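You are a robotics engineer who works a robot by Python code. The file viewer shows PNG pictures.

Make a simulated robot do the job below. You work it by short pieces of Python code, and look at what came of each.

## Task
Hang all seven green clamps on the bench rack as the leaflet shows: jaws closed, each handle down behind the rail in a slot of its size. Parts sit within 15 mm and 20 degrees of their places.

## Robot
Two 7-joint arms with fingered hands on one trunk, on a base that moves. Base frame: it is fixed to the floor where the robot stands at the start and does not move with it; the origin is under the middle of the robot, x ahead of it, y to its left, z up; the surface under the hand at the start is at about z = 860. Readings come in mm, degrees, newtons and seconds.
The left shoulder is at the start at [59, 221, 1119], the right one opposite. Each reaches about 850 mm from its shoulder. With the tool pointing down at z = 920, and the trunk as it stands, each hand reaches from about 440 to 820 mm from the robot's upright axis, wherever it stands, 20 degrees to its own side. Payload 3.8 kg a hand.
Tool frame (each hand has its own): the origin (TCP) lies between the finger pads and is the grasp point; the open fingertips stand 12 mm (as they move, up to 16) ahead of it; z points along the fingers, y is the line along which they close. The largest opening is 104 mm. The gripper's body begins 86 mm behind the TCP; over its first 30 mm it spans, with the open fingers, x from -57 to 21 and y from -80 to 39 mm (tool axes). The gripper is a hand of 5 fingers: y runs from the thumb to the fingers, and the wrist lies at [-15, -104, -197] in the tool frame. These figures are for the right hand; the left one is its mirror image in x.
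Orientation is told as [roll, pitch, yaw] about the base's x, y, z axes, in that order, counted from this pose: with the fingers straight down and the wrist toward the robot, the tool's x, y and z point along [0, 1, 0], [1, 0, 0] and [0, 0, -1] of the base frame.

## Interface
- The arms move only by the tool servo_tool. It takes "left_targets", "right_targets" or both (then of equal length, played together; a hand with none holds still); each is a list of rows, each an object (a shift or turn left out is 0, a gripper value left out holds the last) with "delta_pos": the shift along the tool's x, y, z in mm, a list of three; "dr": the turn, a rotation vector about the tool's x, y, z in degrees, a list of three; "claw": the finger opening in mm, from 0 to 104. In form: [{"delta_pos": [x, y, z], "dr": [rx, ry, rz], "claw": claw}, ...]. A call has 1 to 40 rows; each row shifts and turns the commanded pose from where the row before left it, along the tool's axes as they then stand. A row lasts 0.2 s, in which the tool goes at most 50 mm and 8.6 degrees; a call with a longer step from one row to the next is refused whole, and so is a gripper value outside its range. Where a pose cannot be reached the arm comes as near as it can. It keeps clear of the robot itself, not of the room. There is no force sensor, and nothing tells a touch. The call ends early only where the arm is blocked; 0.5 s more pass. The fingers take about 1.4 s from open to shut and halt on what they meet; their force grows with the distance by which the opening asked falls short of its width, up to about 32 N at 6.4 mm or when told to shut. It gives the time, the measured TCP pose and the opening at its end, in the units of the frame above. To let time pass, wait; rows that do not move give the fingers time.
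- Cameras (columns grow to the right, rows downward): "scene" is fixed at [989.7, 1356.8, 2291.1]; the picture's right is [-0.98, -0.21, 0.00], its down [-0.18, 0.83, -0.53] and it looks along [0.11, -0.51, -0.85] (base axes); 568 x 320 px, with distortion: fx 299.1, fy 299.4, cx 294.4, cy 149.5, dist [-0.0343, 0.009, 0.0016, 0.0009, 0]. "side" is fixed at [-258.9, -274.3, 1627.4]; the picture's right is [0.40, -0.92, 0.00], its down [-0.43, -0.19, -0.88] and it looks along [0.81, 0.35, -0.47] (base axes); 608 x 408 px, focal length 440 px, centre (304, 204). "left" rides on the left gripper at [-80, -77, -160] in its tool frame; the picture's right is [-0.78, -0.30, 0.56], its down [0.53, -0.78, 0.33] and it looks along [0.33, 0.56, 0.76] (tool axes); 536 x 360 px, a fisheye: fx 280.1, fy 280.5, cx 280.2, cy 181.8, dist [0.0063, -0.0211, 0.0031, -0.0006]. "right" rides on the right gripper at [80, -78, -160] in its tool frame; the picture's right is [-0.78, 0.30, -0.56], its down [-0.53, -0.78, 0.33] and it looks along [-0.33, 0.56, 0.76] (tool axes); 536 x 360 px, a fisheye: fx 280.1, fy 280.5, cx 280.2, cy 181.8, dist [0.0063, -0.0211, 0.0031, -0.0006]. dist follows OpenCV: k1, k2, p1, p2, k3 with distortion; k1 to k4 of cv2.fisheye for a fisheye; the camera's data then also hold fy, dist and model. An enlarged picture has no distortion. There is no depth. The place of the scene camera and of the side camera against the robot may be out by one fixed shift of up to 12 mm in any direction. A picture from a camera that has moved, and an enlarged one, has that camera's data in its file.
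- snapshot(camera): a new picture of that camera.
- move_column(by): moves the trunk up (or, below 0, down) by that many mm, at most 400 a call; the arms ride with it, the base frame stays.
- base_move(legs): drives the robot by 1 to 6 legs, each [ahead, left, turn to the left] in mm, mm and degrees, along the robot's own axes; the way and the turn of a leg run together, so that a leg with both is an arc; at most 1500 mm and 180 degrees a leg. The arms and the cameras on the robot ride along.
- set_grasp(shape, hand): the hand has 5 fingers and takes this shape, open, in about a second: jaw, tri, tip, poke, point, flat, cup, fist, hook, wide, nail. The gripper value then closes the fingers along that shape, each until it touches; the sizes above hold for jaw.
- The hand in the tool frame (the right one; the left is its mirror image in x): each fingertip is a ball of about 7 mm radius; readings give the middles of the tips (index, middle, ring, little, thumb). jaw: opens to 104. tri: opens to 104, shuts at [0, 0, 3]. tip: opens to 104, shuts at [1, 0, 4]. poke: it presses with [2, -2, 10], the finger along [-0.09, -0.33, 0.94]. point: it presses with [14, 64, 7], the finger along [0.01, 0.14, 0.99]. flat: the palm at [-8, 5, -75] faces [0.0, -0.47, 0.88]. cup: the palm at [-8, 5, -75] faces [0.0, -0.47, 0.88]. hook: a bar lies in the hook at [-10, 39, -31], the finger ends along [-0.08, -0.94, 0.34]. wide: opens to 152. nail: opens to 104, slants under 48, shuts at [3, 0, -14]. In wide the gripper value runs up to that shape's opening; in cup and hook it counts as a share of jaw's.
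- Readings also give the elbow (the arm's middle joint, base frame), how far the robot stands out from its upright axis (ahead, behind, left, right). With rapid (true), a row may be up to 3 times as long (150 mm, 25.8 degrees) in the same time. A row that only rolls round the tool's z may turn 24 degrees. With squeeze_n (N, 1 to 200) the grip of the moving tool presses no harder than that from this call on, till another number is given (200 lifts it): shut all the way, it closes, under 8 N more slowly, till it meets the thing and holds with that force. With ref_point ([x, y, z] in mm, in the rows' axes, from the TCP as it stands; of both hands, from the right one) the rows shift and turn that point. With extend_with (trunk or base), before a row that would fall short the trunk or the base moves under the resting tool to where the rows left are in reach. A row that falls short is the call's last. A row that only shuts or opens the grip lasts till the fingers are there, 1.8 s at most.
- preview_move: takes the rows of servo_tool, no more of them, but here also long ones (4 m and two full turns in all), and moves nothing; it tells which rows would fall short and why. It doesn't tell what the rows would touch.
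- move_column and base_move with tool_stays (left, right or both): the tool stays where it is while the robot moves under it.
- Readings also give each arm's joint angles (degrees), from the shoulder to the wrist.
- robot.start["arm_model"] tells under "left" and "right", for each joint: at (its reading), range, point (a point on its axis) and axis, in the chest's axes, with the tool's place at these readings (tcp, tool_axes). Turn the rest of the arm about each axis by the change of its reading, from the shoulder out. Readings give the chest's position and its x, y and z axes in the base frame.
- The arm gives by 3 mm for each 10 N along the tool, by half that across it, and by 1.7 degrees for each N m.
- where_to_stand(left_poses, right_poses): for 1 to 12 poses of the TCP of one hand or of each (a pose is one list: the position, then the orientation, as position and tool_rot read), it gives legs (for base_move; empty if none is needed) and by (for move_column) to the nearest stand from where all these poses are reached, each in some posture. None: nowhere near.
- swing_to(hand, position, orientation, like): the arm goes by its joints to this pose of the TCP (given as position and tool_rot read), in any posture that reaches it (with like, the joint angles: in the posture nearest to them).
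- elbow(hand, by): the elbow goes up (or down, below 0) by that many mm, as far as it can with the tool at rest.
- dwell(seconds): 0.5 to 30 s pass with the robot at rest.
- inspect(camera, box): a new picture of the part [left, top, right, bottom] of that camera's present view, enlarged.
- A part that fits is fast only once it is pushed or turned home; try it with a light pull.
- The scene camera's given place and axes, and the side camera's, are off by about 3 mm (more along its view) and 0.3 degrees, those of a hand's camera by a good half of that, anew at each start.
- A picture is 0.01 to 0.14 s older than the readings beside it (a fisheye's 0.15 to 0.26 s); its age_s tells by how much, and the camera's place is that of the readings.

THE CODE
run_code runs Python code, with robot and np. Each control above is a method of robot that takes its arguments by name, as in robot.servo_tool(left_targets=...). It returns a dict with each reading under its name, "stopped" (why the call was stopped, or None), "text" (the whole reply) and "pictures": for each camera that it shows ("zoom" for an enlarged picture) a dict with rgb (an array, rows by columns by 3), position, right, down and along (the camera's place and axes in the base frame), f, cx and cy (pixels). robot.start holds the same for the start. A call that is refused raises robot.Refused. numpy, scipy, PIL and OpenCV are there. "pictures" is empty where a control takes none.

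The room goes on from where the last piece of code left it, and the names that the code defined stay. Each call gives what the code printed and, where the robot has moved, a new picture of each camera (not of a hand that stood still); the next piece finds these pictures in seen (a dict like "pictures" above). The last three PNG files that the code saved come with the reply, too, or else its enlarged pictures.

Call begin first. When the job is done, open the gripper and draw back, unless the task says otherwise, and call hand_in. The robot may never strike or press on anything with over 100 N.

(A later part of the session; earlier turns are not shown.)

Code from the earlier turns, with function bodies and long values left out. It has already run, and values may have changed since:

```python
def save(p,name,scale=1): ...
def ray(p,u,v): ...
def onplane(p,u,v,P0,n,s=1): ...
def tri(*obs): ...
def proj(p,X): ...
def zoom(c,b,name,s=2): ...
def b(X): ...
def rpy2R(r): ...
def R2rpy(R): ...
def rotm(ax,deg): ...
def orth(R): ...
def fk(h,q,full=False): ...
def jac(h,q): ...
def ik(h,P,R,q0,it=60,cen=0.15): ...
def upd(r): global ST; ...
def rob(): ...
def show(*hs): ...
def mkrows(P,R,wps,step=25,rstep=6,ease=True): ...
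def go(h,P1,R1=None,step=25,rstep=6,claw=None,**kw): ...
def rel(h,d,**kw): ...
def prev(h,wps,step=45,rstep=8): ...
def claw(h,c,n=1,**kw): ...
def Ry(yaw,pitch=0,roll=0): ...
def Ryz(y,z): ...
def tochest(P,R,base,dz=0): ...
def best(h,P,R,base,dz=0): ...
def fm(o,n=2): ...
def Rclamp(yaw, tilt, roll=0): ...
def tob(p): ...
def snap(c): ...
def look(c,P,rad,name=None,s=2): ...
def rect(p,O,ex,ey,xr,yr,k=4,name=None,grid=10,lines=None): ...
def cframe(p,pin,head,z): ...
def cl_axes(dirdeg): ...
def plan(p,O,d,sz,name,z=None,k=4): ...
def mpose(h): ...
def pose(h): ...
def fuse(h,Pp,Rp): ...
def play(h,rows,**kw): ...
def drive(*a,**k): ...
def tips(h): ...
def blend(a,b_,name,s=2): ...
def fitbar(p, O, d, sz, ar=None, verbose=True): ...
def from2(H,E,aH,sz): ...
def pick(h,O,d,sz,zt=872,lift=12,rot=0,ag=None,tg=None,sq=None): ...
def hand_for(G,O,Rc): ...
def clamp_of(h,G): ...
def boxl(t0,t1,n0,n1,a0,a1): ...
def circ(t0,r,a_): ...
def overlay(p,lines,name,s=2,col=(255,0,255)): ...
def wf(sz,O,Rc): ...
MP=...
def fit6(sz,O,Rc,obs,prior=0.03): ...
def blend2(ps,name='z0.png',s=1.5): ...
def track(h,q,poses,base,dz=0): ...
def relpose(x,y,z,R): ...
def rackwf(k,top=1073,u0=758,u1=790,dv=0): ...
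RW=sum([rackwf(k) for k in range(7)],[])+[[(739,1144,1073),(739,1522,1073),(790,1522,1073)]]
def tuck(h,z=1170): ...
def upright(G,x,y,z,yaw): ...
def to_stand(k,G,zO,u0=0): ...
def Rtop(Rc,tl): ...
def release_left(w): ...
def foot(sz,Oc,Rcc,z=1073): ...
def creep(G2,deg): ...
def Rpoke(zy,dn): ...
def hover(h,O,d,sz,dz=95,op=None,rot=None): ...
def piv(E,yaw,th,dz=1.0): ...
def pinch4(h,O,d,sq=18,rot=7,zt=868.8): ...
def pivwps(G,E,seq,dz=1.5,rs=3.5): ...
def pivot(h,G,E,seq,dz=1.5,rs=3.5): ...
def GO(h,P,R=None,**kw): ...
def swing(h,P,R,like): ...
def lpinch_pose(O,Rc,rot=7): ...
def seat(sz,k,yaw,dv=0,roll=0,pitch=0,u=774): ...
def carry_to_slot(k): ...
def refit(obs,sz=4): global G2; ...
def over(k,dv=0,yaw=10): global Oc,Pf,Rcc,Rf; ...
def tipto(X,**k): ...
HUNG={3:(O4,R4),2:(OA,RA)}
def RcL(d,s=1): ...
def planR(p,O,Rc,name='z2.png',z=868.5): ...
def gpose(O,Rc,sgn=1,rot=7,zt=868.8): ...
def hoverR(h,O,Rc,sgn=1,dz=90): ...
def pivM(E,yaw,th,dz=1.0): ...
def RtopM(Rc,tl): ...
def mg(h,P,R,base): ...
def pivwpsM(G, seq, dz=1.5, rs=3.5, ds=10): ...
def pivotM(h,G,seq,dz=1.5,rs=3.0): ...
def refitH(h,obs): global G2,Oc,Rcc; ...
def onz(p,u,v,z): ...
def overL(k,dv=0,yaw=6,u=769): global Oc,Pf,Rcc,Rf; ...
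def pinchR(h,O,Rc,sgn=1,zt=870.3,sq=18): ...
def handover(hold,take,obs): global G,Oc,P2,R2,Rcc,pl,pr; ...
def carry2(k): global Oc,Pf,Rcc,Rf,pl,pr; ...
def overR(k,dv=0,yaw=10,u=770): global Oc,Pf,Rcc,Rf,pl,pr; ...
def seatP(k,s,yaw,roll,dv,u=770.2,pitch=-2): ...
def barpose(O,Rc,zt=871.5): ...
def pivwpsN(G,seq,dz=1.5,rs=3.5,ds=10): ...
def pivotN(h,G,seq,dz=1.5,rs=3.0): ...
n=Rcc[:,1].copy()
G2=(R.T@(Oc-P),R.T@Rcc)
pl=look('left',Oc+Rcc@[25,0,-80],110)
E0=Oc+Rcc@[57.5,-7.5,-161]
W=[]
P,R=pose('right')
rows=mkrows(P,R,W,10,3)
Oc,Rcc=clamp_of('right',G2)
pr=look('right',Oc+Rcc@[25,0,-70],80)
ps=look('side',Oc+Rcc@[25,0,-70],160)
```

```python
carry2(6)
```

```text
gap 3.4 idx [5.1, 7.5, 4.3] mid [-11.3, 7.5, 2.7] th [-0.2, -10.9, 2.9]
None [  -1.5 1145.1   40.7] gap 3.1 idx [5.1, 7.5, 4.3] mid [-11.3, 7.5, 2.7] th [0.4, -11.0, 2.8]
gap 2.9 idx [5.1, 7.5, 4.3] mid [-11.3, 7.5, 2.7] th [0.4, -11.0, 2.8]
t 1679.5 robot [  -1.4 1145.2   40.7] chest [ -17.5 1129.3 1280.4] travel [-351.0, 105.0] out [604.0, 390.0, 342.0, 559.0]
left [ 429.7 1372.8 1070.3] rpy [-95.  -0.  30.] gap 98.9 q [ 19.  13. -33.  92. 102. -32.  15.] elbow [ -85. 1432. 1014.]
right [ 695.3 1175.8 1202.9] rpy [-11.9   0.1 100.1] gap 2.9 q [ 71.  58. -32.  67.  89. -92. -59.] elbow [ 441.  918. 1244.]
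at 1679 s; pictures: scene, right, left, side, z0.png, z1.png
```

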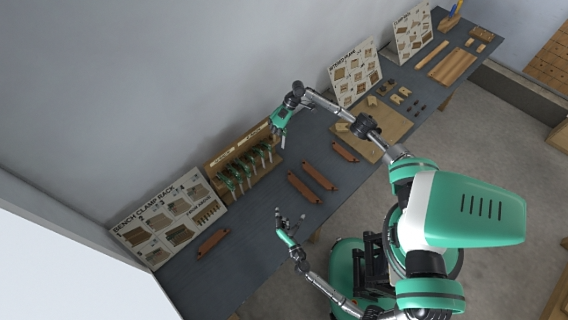

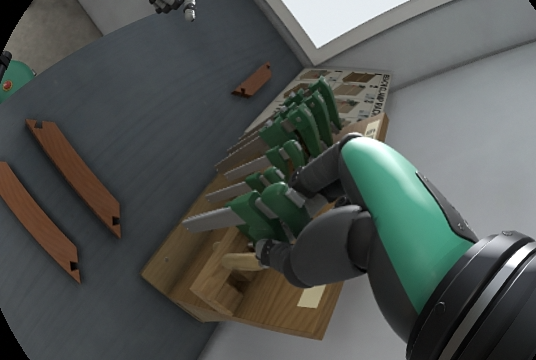

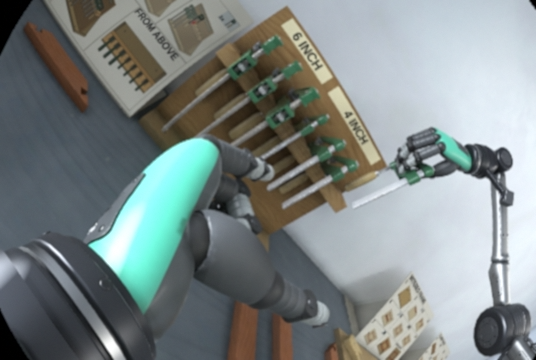

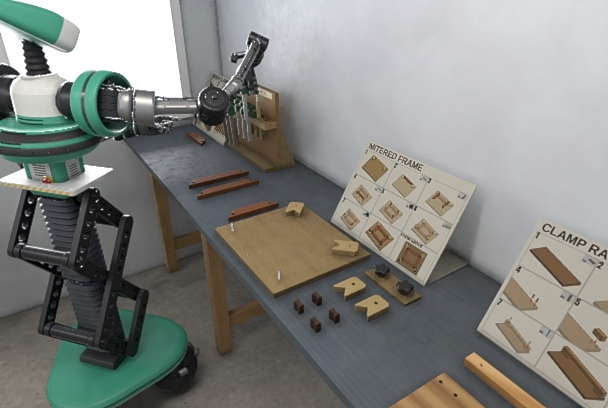

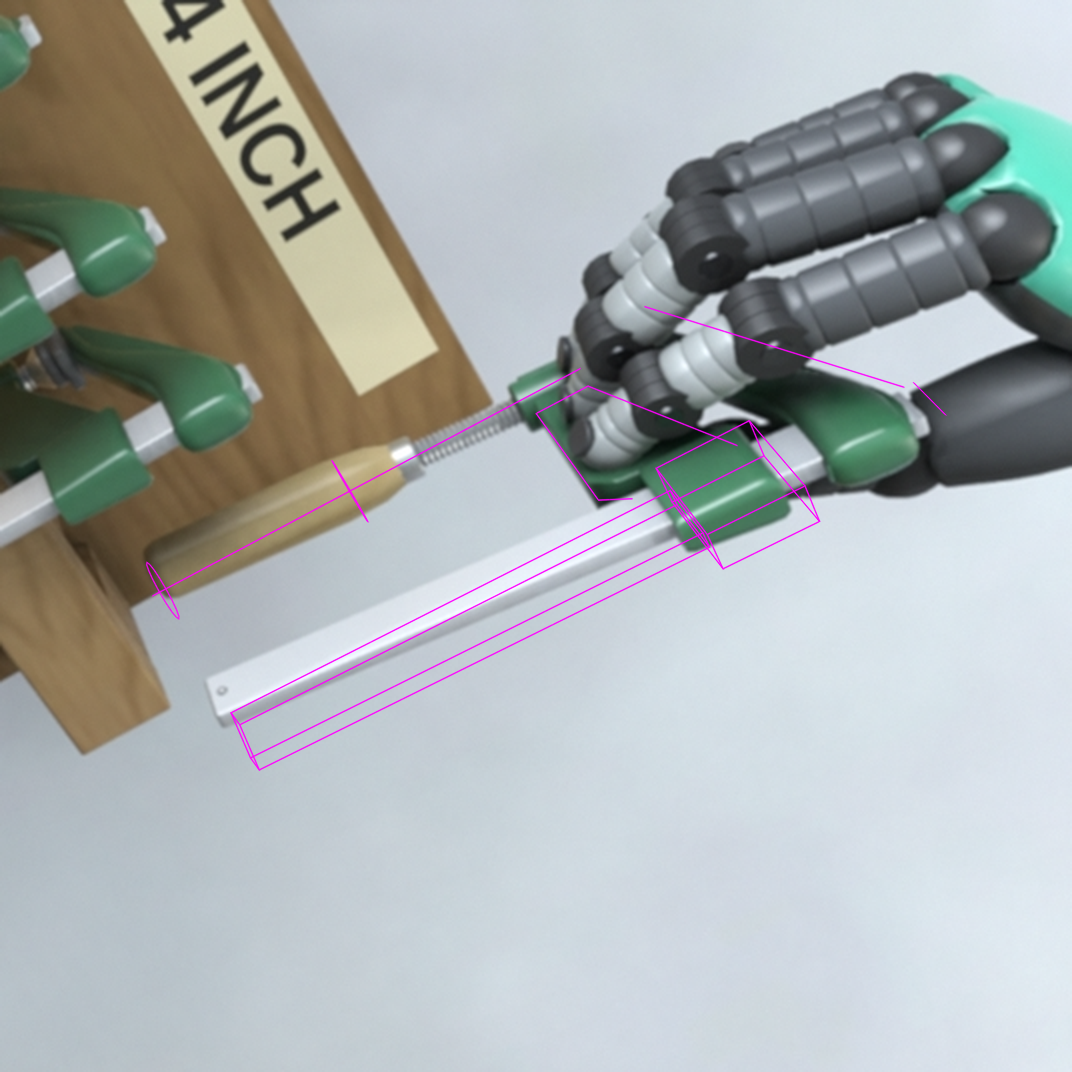

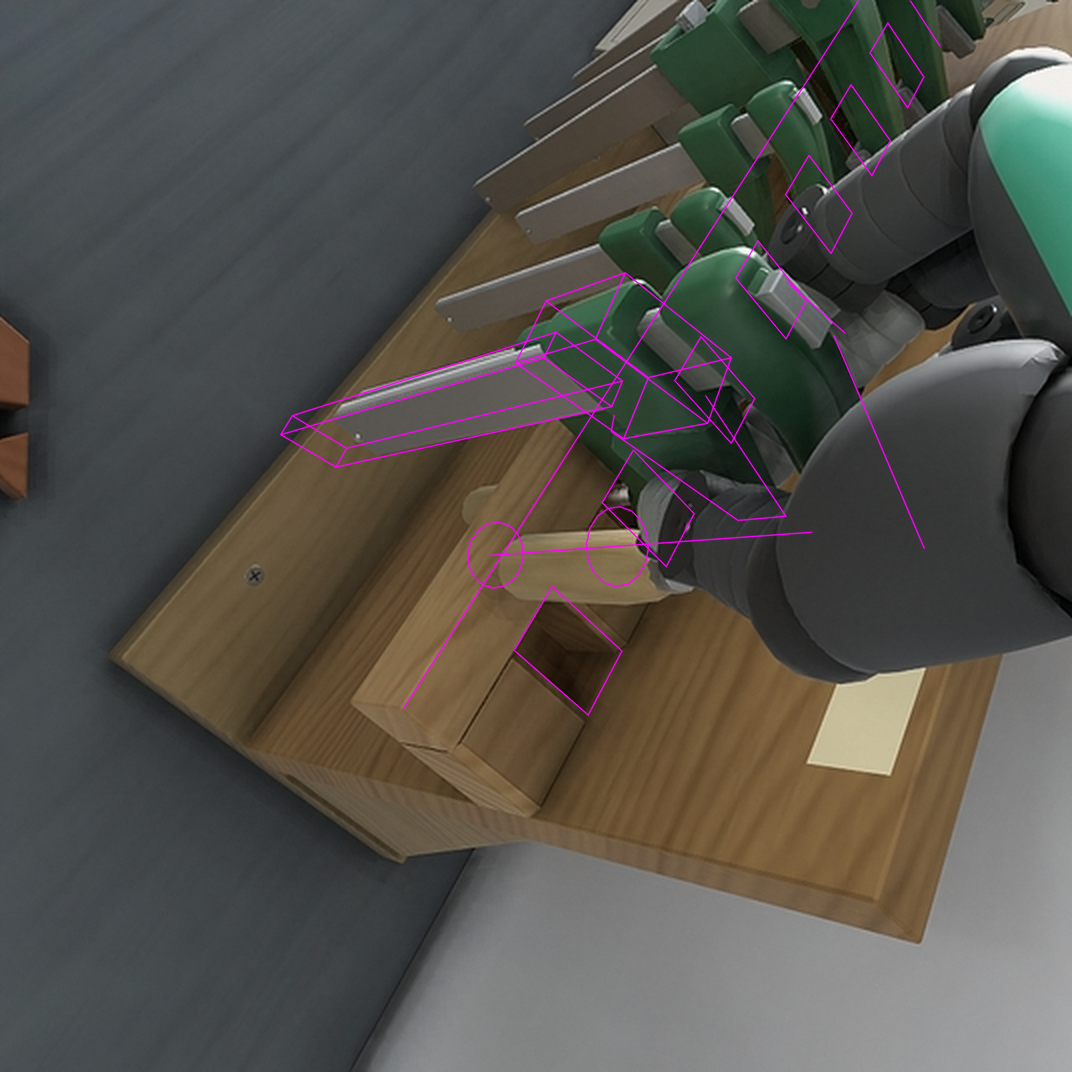

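```python
print(MP[4])
refitH('right',[(pl,'pin+',222,690),(pl,'top',918,411),(pl,'fer',406,458),(pl,'hend',157,579),(pr,'pin-',357,436),(pr,'top',800,307)])
overlay(pl,wf(4,Oc,Rcc),'z0.png'); overlay(pr,wf(4,Oc,Rcc)+RW,'z1.png')
```

```text
{'pin-': (0, -3, -154), 'pin+': (0, 3, -154), 'top': (0, 0, 0), 'hend': (57.5, 0, -164), 'fer': (57.5, 0, -95.5), 'pad': (57.5, 0, -39), 'hc': (57.5, 0, -160)}
O [ 665.5 1171.2 1248.5] rpy [ 3.5 -4.6  1. ] res [1.2 0.8 1.2 1.3 0.9 0.6]
[ 3.  -2.9 -8.9] [-1.   0.2 -2. ]
[array([ 20.5,   7.6, -53.2]), array([ 36.3,  10.3, -49.7]), array([ 27.8,  -9.8, -50.2])]
at 1679 s; pictures: z0.png, z1.png
```

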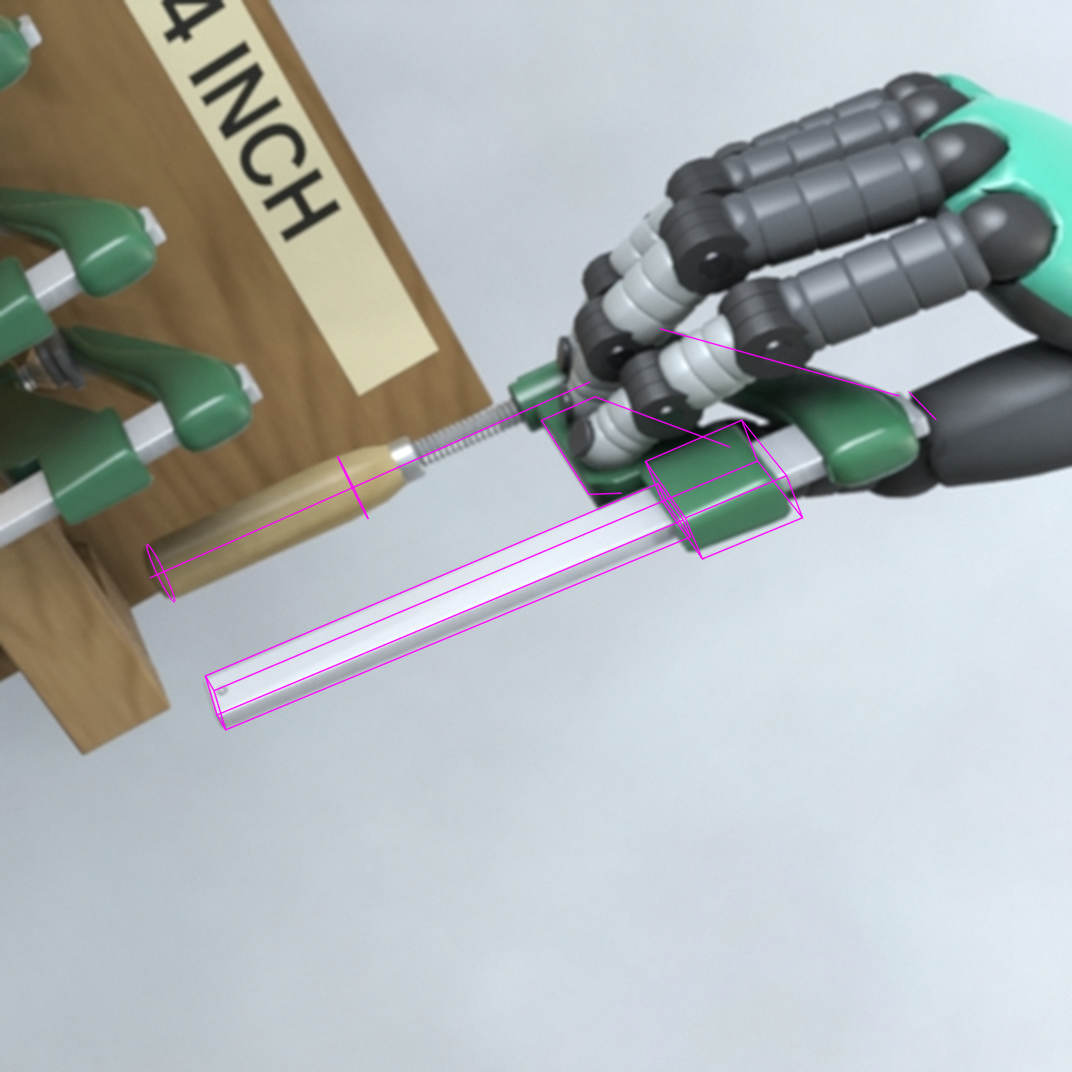

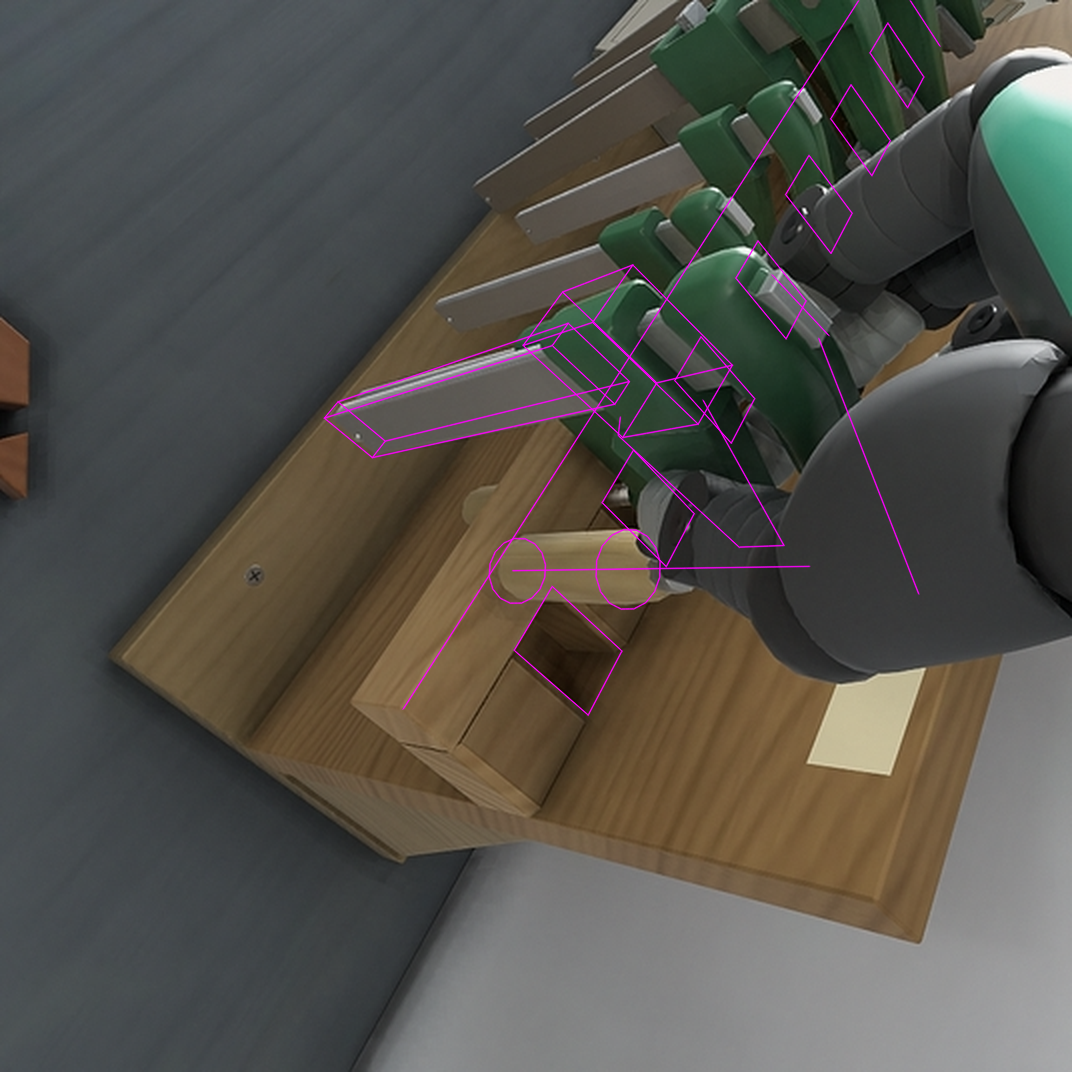

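```python
za=look('right',Oc+Rcc@[10,0,-25],32,'z0.png'); zb=look('right',Oc+Rcc@[30,0,-150],48,'z1.png')
print(za['rgb'].shape,zb['rgb'].shape)
print(wf(4,np.zeros(3),np.eye(3))[:8])
```

```text
(536, 536, 3) (536, 536, 3)
[array([[  -7.5,   -2.5, -158. ],
       [   7.5,   -2.5, -158. ],
       [   7.5,   -2.5,  -51. ],
       [  -7.5,   -2.5,  -51. ],
       [  -7.5,   -2.5, -158. ]]), array([[  -7.5,    2.5, -158. ],
       [   7.5,    2.5, -158. ],
       [   7.5,    2.5,  -51. ],
       [  -7.5,    2.5,  -51. ],
       [  -7.5,    2.5, -158. ]]), array([[  -7.5,   -2.5, -158. ],
       [  -7.5,    2.5, -158. ]]), array([[ -7.5,  -2.5, -51. ],
       [ -7.5,   2.5, -51. ]]), array([[   7.5,   -2.5, -158. ],
       [   7.5,    2.5, -158. ]]), array([[  7.5,  -2.5, -51. ],
       [  7.5,   2.5, -51. ]]), array([[-11.5,  -6. , -51. ],
       [ 12. ,  -6. , -51. ],
       [ 12. ,  -6. , -30. ],
       [-11.5,  -6. , -30. ],
       [-11.5,  -6. , -51. ]]), array([[-11.5,   6. , -51. ],
       [ 12. ,   6. , -51. ],
       [ 12. ,   6. , -30. ],
       [-11.5,   6. , -30. ],
       [-11.5,   6. , -51. ]])]
at 1679 s; pictures: z0.png, z1.png
```

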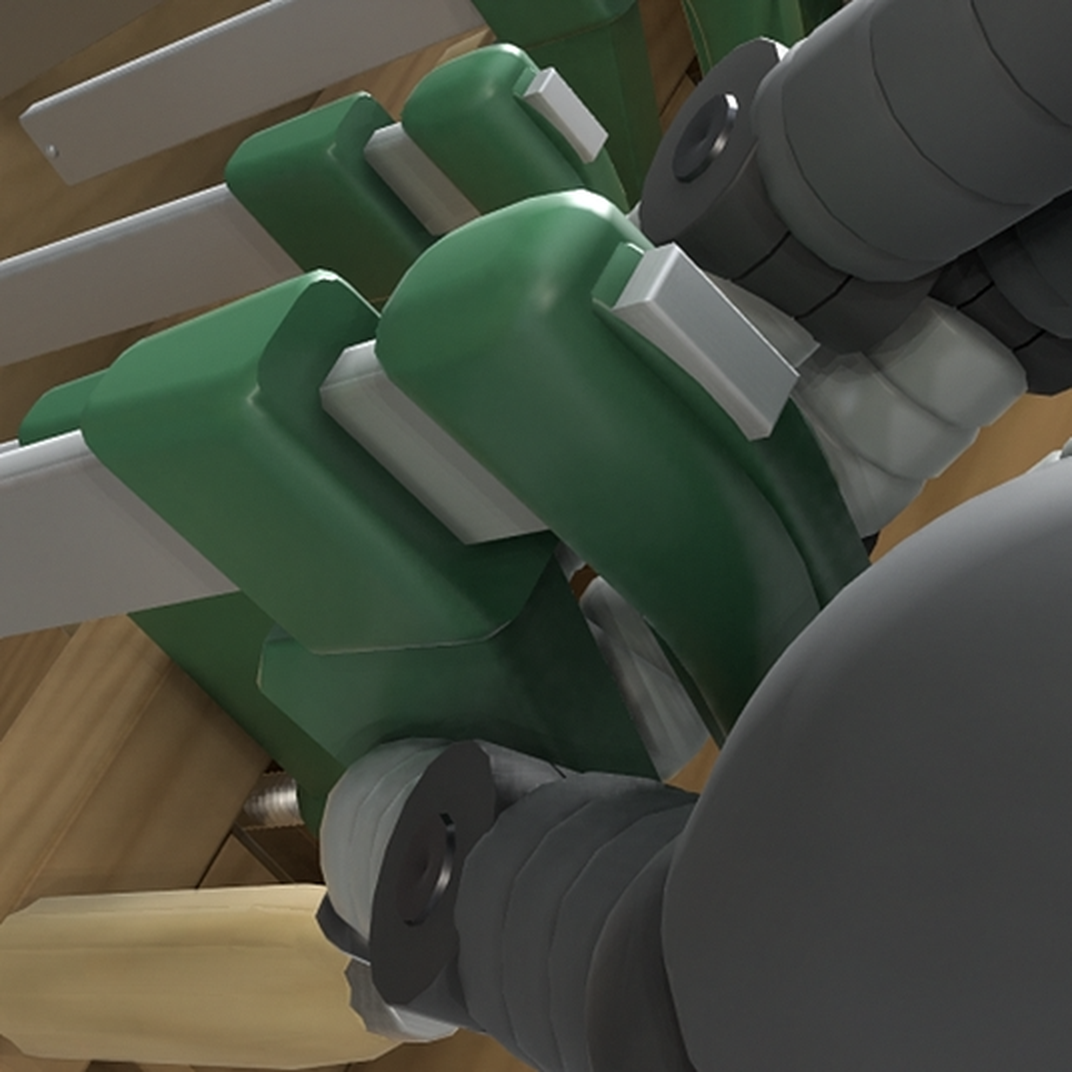

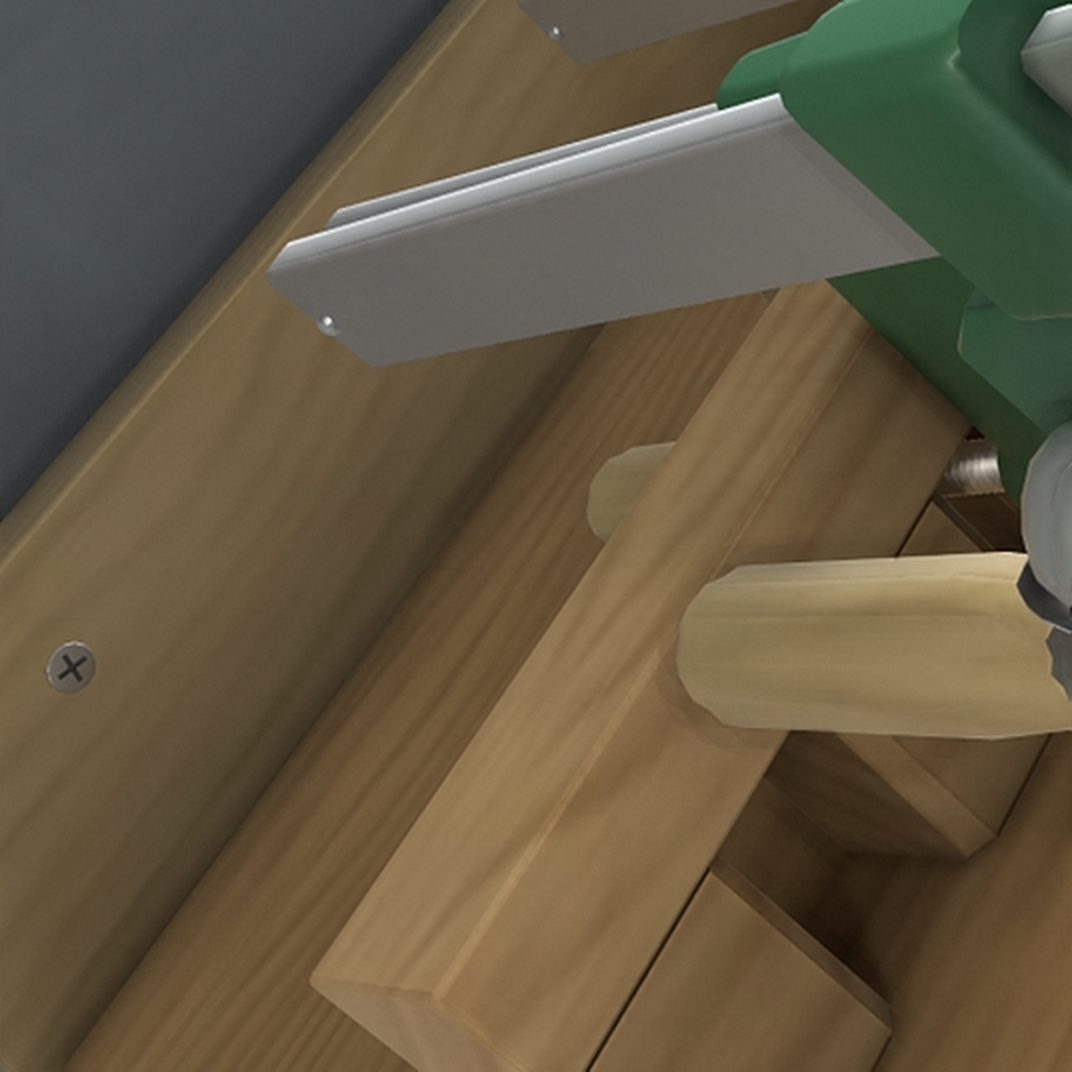

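```python
obs=[(pl,'pin+',222,690),(pl,'top',918,411),(pl,'fer',406,458),(pl,'hend',157,579),
(za,(-7.5,-2.5,0),648,301),(za,(-7.5,2.5,0),676,243),(za,(7.5,-2.5,0),768,437),(za,(7.5,2.5,0),799,377),
(zb,(-7.5,-2.5,-158),268,279),(zb,(7.5,-2.5,-158),378,367),(zb,'pin-',328,324),(zb,'hc',742,646),(zb,'hc',742,646)]
refitH('right',obs)
overlay(pl,wf(4,Oc,Rcc),'z0.png'); overlay(zb,wf(4,Oc,Rcc)+RW,'z1.png'); overlay(za,wf(4,Oc,Rcc),'z2.png')
Pf,Rf=hand_for(G2,*seat(4,6,10,pitch=-2,u=770)); print(Pf,R2rpy(Rf), pose('right')[0], R2rpy(pose('right')[1]))
print('heel',[ (Pf+Rf@x).round() for x in ([-58,-20,-88],[-58,20,-70],[-52,30,-40],[-50,10,-12])],'knuckles',[(Pf+Rf@x).round() for x in ([6,41,-38],[-11,54,-34],[-28,48,-36],[-11,32,-8])])
```

```text
O [ 666.1 1171.2 1248.8] rpy [ 3.6 -4.5  1.2] res [1.7 1.3 0.5 2.  2.2 2.  1.9 1.8 1.6 0.8 0.4 0.5 0.5]
[0.1 0.1 0.2] [0.6 0.1 0.3]
[array([ 20. ,   7.3, -53.4]), array([ 35.8,  10. , -49.9]), array([ 27.2, -10.1, -50.4])]
[ 737.9 1176.7 1087.7] [ -8.8   3.3 108.8] [ 695.3 1175.8 1202.9] [-11.9   0.1 100.1]
heel [array([ 784., 1177., 1185.]), array([ 774., 1215., 1164.]), array([ 770., 1222., 1133.]), array([ 779., 1203., 1107.])] knuckles [array([ 713., 1214., 1122.]), array([ 725., 1232., 1120.]), array([ 743., 1231., 1125.]), array([ 737., 1211., 1095.])]
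at 1679 s; pictures: z0.png, z1.png, z2.png
```

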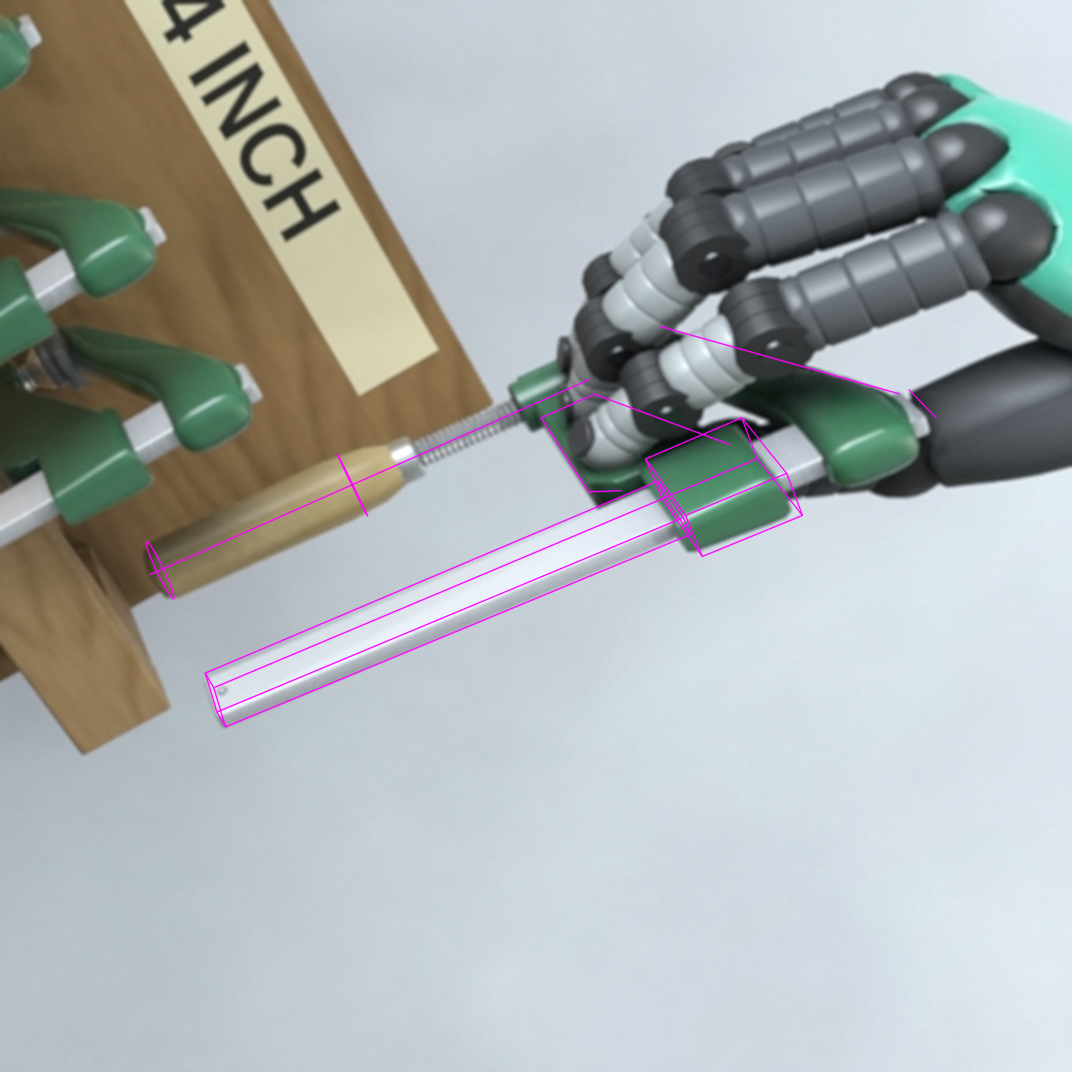

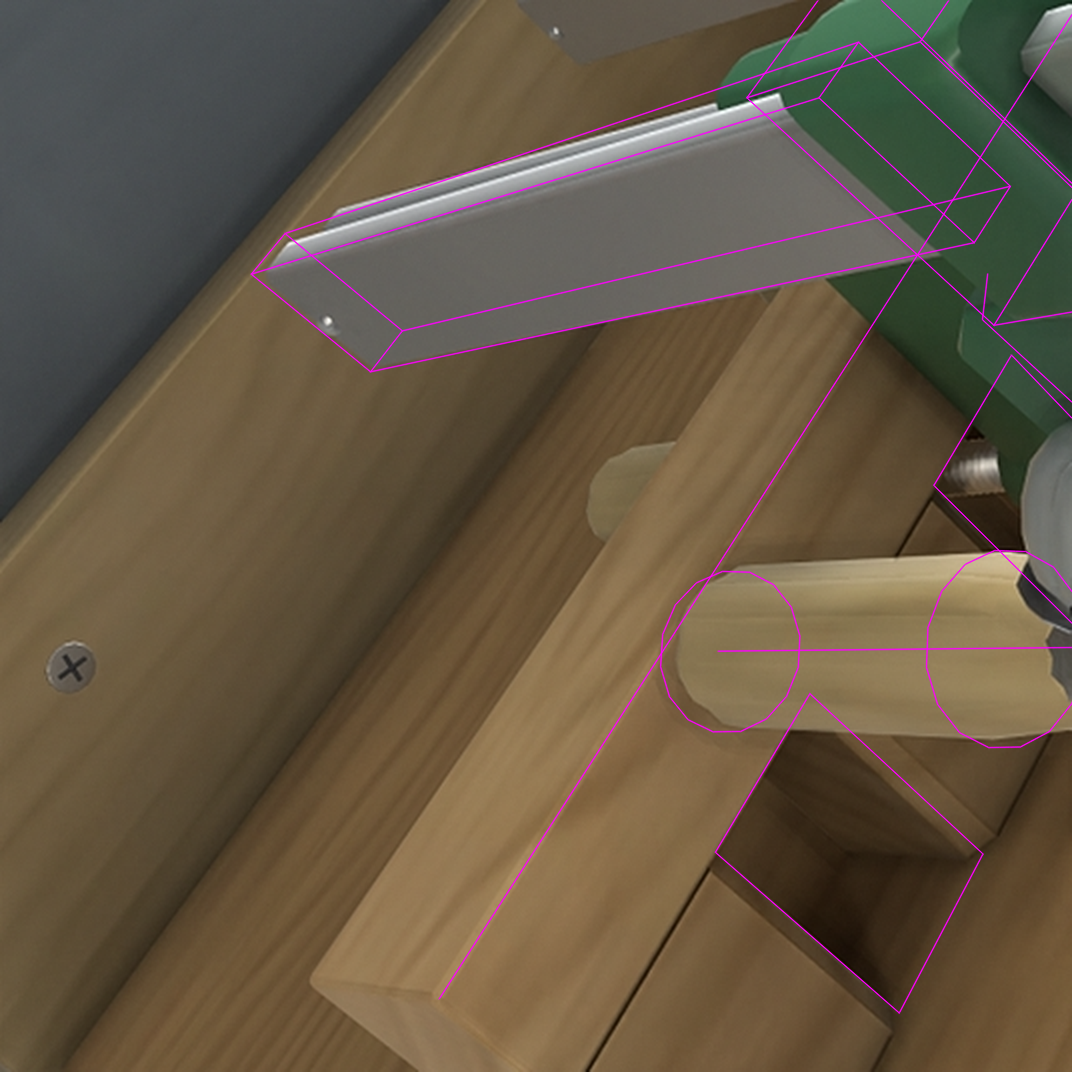

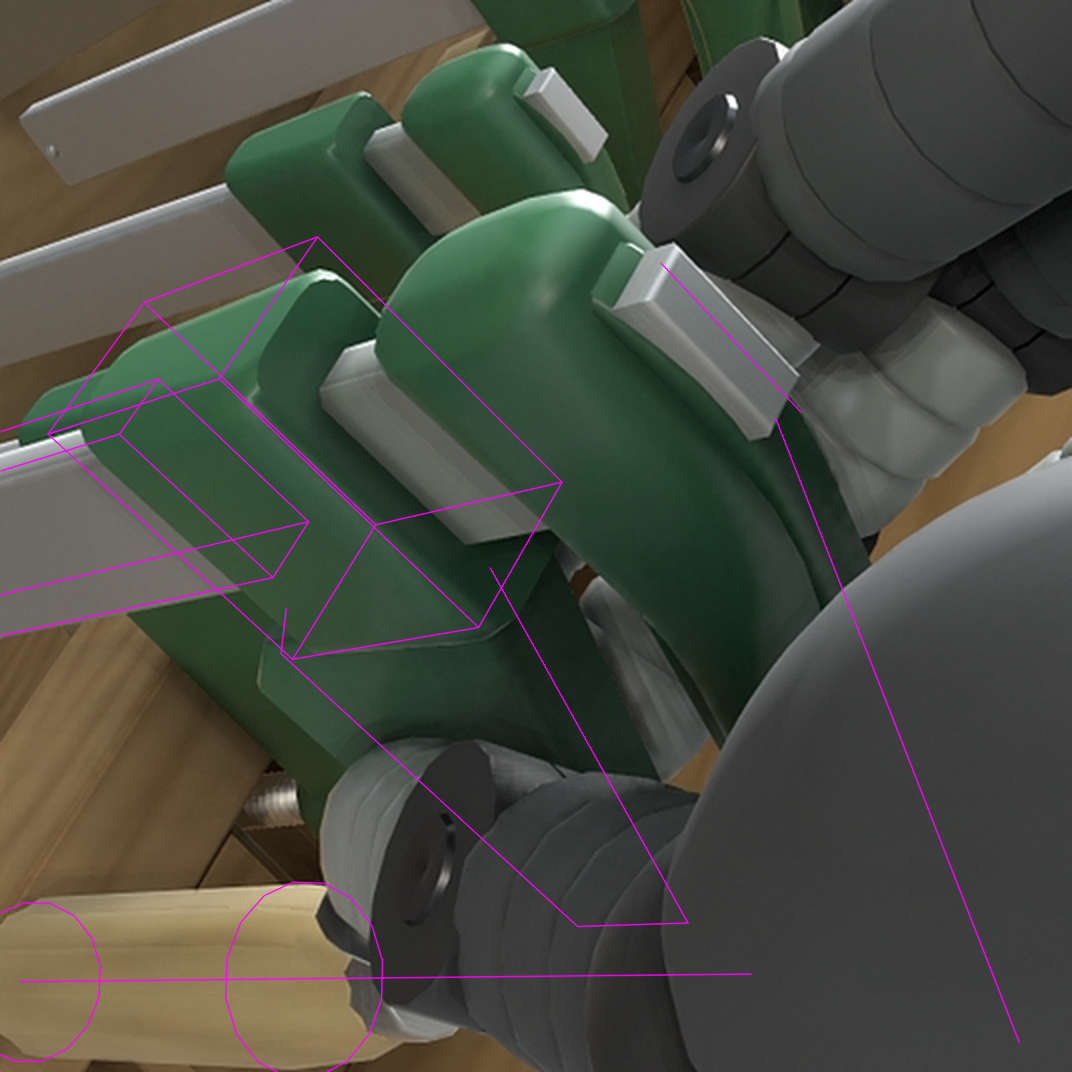

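```python
HEEL=[[-58,-20,-88],[-58,20,-70],[-52,30,-40],[-50,10,-12]]; KN=[[6,41,-38],[-11,54,-34],[-28,48,-36],[-11,32,-8]]
print(HUNG)
for a in [(55,8,0,-1),(32,8,5,-1),(14,8,6,-1),(0,8,5,-0.5),(0,6,5,-0.5),(0,10,5,-0.5)]:
    P,R=seatP(6,*a,pitch=-3); print(a,P,R2rpy(R)); print('   heel',[(P+R@x).round() for x in HEEL],'\n   kn',[(P+R@x).round() for x in KN])
P,R=pose('right'); Wp=[(Pf+[-10,0,114],Rf),(Pf+[0,0,106],Rf)]+[seatP(6,*a,pitch=-3) for a in [(55,8,0,-1),(32,8,5,-1),(14,8,6,-1),(0,8,5,-0.5)]]
rows=mkrows(P,R,Wp,10,3); print(len(rows),robot.preview_move(right_targets=rows)['text'])
print(robot.start['arm_model']['right'])
```

```text
{3: (array([ 710.7, 1333.3, 1136.7]), array([[ 1. ,  0.1, -0. ],
       [-0.1,  1. , -0. ],
       [ 0. ,  0. ,  1. ]])), 2: (array([ 692.3, 1381.6, 1141.5]), array([[ 1. ,  0. , -0.1],
       [-0. ,  1. , -0. ],
       [ 0.1,  0. ,  1. ]])), 4: (array([ 707.8, 1281.4, 1136.6]), array([[ 1., -0., -0.],
       [ 0.,  1.,  0.],
       [ 0., -0.,  1.]])), 5: (array([ 706.6, 1234.4, 1137.1]), array([[ 1.,  0., -0.],
       [-0.,  1.,  0.],
       [ 0., -0.,  1.]]))}
(55, 8, 0, -1) [ 734.  1176.3 1142. ] [ -9.8   3.4 106.7]
   heel [array([ 778., 1175., 1240.]), array([ 770., 1213., 1220.]), array([ 767., 1221., 1188.]), array([ 776., 1201., 1162.])] 
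   kn [array([ 710., 1214., 1176.]), array([ 723., 1231., 1174.]), array([ 740., 1231., 1179.]), array([ 734., 1210., 1150.])]
(32, 8, 5, -1) [ 735.2 1171.1 1118.5] [-11.3  -1.3 106.7]
   heel [array([ 780., 1161., 1216.]), array([ 771., 1201., 1199.]), array([ 768., 1211., 1169.]), array([ 777., 1194., 1140.])] 
   kn [array([ 711., 1206., 1156.]), array([ 724., 1223., 1155.]), array([ 741., 1222., 1160.]), array([ 735., 1204., 1129.])]
(14, 8, 6, -1) [ 736.1 1172.  1100.4] [-11.5  -2.3 106.7]
   heel [array([ 781., 1160., 1197.]), array([ 772., 1200., 1181.]), array([ 769., 1211., 1151.]), array([ 778., 1194., 1123.])] 
   kn [array([ 712., 1206., 1138.]), array([ 725., 1223., 1138.]), array([ 742., 1222., 1143.]), array([ 736., 1205., 1112.])]
(0, 8, 5, -0.5) [ 736.9 1174.6 1086.7] [-11.3  -1.3 106.7]
   heel [array([ 781., 1165., 1184.]), array([ 773., 1204., 1167.]), array([ 770., 1215., 1137.]), array([ 779., 1197., 1108.])] 
   kn [array([ 713., 1209., 1124.]), array([ 726., 1227., 1123.]), array([ 743., 1226., 1129.]), array([ 737., 1208., 1097.])]
(0, 6, 5, -0.5) [ 736.8 1175.8 1086.8] [-11.1  -1.4 104.7]
   heel [array([ 781., 1164., 1184.]), array([ 774., 1204., 1167.]), array([ 771., 1215., 1137.]), array([ 780., 1197., 1108.])] 
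   kn [array([ 714., 1211., 1124.]), array([ 727., 1228., 1124.]), array([ 745., 1226., 1129.]), array([ 738., 1209., 1098.])]
(0, 10, 5, -0.5) [ 737.  1173.4 1086.6] [-11.4  -1.3 108.7]
   heel [array([ 781., 1165., 1184.]), array([ 772., 1204., 1167.]), array([ 769., 1215., 1137.]), array([ 778., 1197., 1108.])] 
   kn [array([ 711., 1207., 1124.]), array([ 724., 1225., 1123.]), array([ 741., 1225., 1128.]), array([ 736., 1206., 1097.])]
25 every row is in reach
right fingertips at the last pose, as now bent (base frame): [[1258.0, 592.0, 1082.0], [1272.0, 586.0, 1086.0], [1287.0, 580.0, 1092.0], [1299.0, 576.0, 1107.0], [1257.0, 572.0, 1083.0]]
{'at': [43.55, 64.09, 19.64, 113.89, 70.96, -113.72, 14.55], 'range': [[-66.0, 170.0], [-23.0, 147.0], [-147.0, 147.0], [2.0, 144.0], [-164.0, 164.0], [-115.0, 115.0], [-172.0, 172.0]], 'point': [[39.7, -151.9, 0.2], [39.6, -221.0, 0.2], [66.0, -299.8, -27.5], [141.6, -488.0, -66.5], [188.1, -489.9, 32.1], [257.6, -438.6, 237.7], [297.8, -438.6, 200.2]], 'axis': [[0.0, -1.0, 0.0001], [-0.7245, -0.0001, -0.6892], [0.3011, -0.8995, -0.3165], [-0.8274, -0.4115, 0.3822], [0.3115, 0.23, 0.922], [0.1718, -0.9679, 0.1834], [0.7303, 0.0002, -0.6832]], 'slides': [False, False, False, False, False, False, False], 'tcp': [394.4, -423.6, 61.4], 'tool_axes': [[-0.0002, 1.0, 0.0001], [0.9851, 0.0001, 0.1721], [0.1721, 0.0001, -0.9851]]}
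at 1679 s; pictures: scene, side
```

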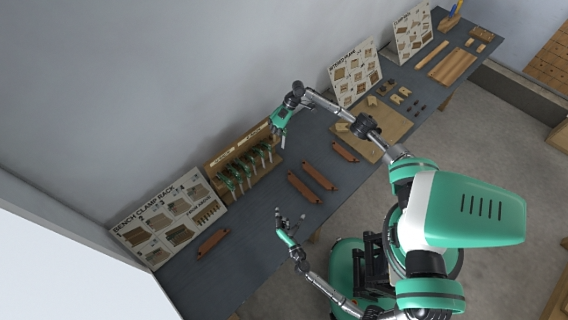

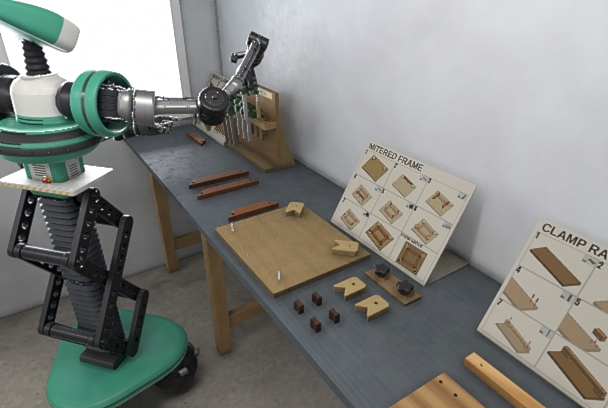

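```python
overR(6,dv=-1.3,yaw=8); show()
```

```text
[ 737.7 1176.6 1087.7] [ -8.8   3.3 106.8]
heel [array([ 784., 1175., 1185.]), array([ 775., 1213., 1164.]), array([ 772., 1221., 1133.]), array([ 780., 1201., 1107.])] knuckles [array([ 714., 1214., 1122.]), array([ 727., 1232., 1120.]), array([ 744., 1231., 1125.]), array([ 738., 1210., 1095.])]
[ 773.6 1180.9 1079.1] gap 2.9 idx [5.1, 7.5, 4.3] mid [-11.3, 7.5, 2.7] th [0.4, -11.0, 2.8]
t 1683.1 robot [  -1.4 1145.2   40.7] chest [ -17.5 1129.3 1280.4] travel [-351.0, 105.0] out [640.0, 390.0, 342.0, 595.0]
left [ 429.7 1372.8 1070.3] rpy [-95.  -0.  30.] gap 98.9 q [ 19.  13. -33.  92. 102. -32.  15.] elbow [ -85. 1432. 1014.]
right [ 737.8 1176.6 1193.7] rpy [ -8.9   3.2 106.8] gap 2.9 q [ 88.  44. -39.  34.  80. -99. -80.] elbow [ 452.  991. 1289.]
at 1683 s; pictures: scene, right, side, z1.png, z0.png
```

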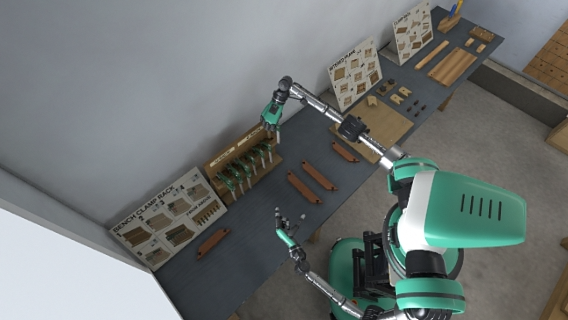

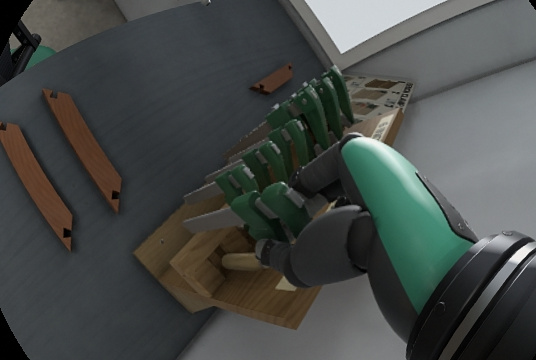

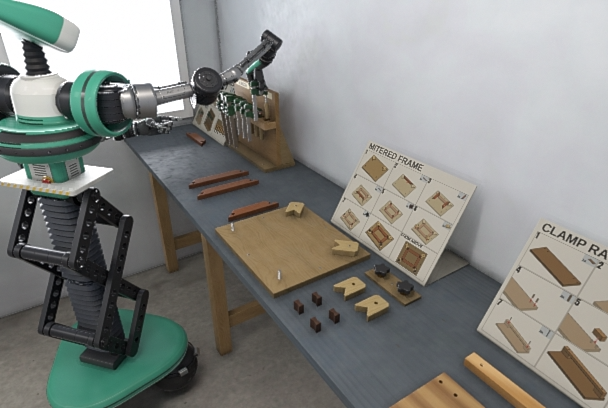

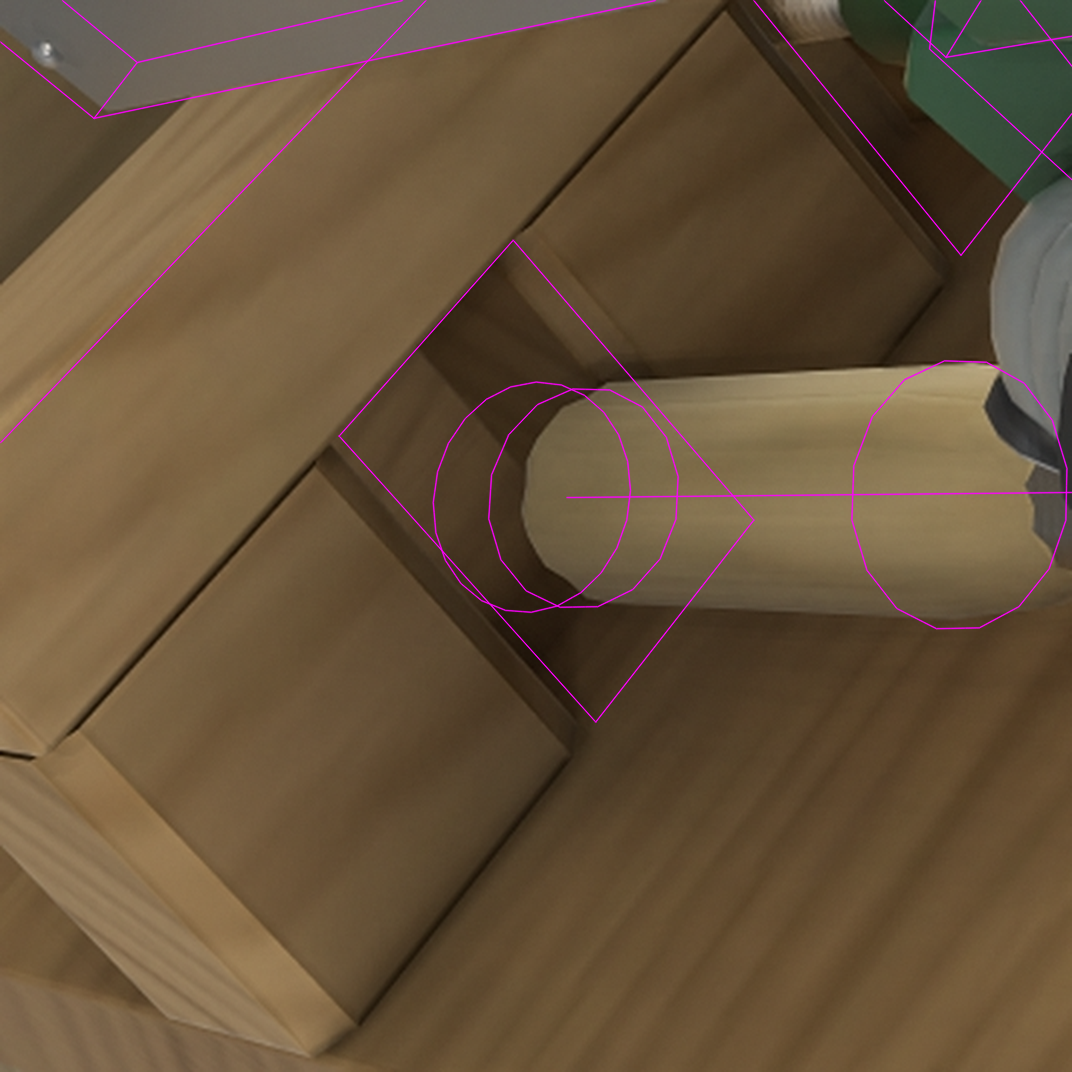

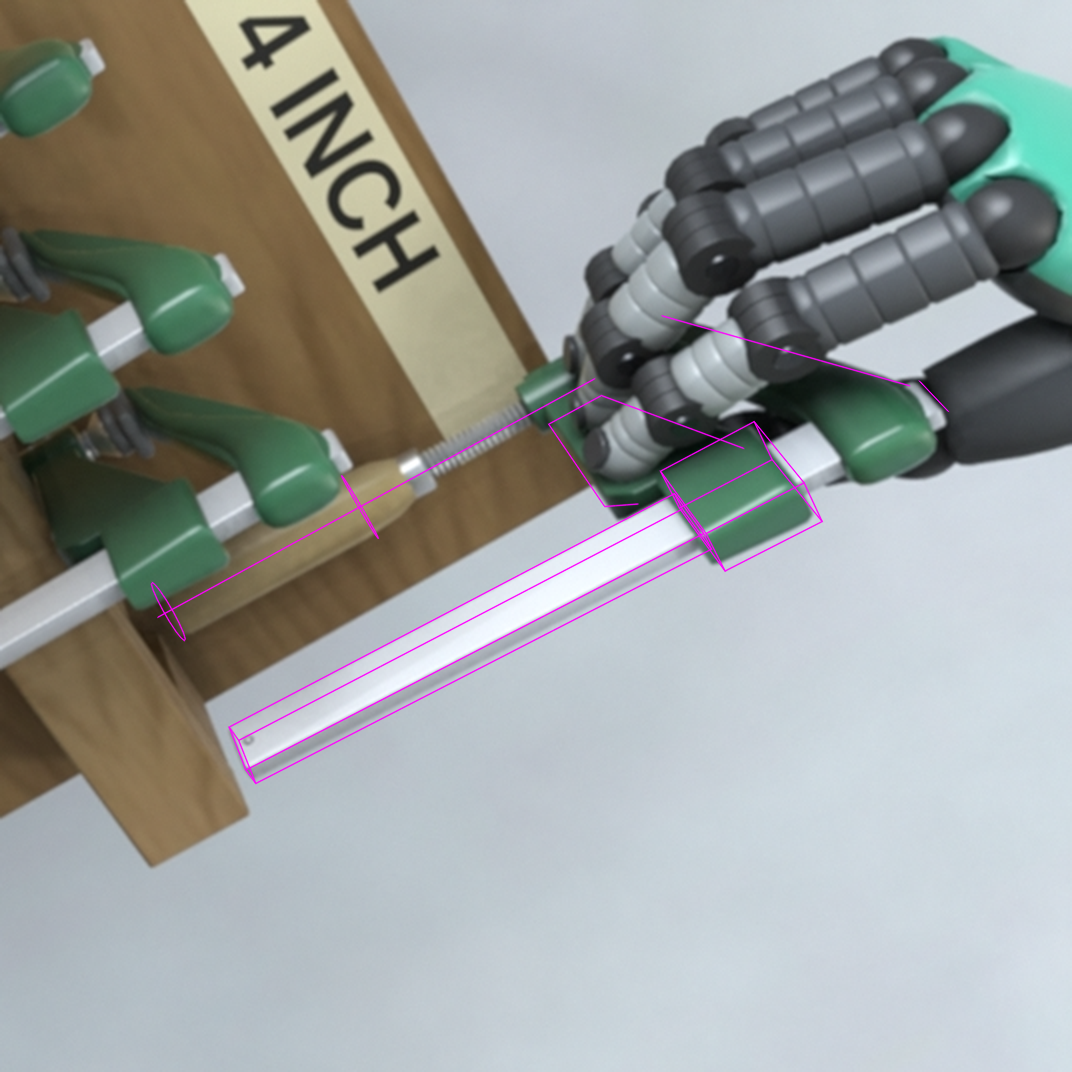

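```python
GO('right',Pf+[0,0,88],Rf,step=3); upd(robot.dwell(seconds=0.5)); print(tips('right'), mpose('right')[0]-(Pf+[0,0,88]))
P,R=seatP(6,55,8,0,-0.7,pitch=-2.5); GO('right',P,R,step=4,rstep=1); upd(robot.dwell(seconds=0.5)); print(tips('right'), mpose('right')[0]-P)
Oc,Rcc=clamp_of('right',G2)
pr=look('right',Oc+Rcc@[35,0,-90],65); overlay(pr,wf(4,Oc,Rcc)+RW,'z1.png')
pl=look('left',Oc+Rcc@[25,0,-70],110); overlay(pl,wf(4,Oc,Rcc),'z0.png')
```

```text
gap 2.6 idx [5.1, 7.5, 4.3] mid [-11.3, 7.5, 2.7] th [0.4, -11.0, 2.8] [-0.8  1.3 -0.5]
gap 2.9 idx [7.3, 8.6, 3.2] mid [-11.2, 6.7, 3.2] th [-0.7, -11.1, 2.7] [-0.9  0.8  0.2]
at 1689 s; pictures: scene, right, side, z1.png, z0.png
```

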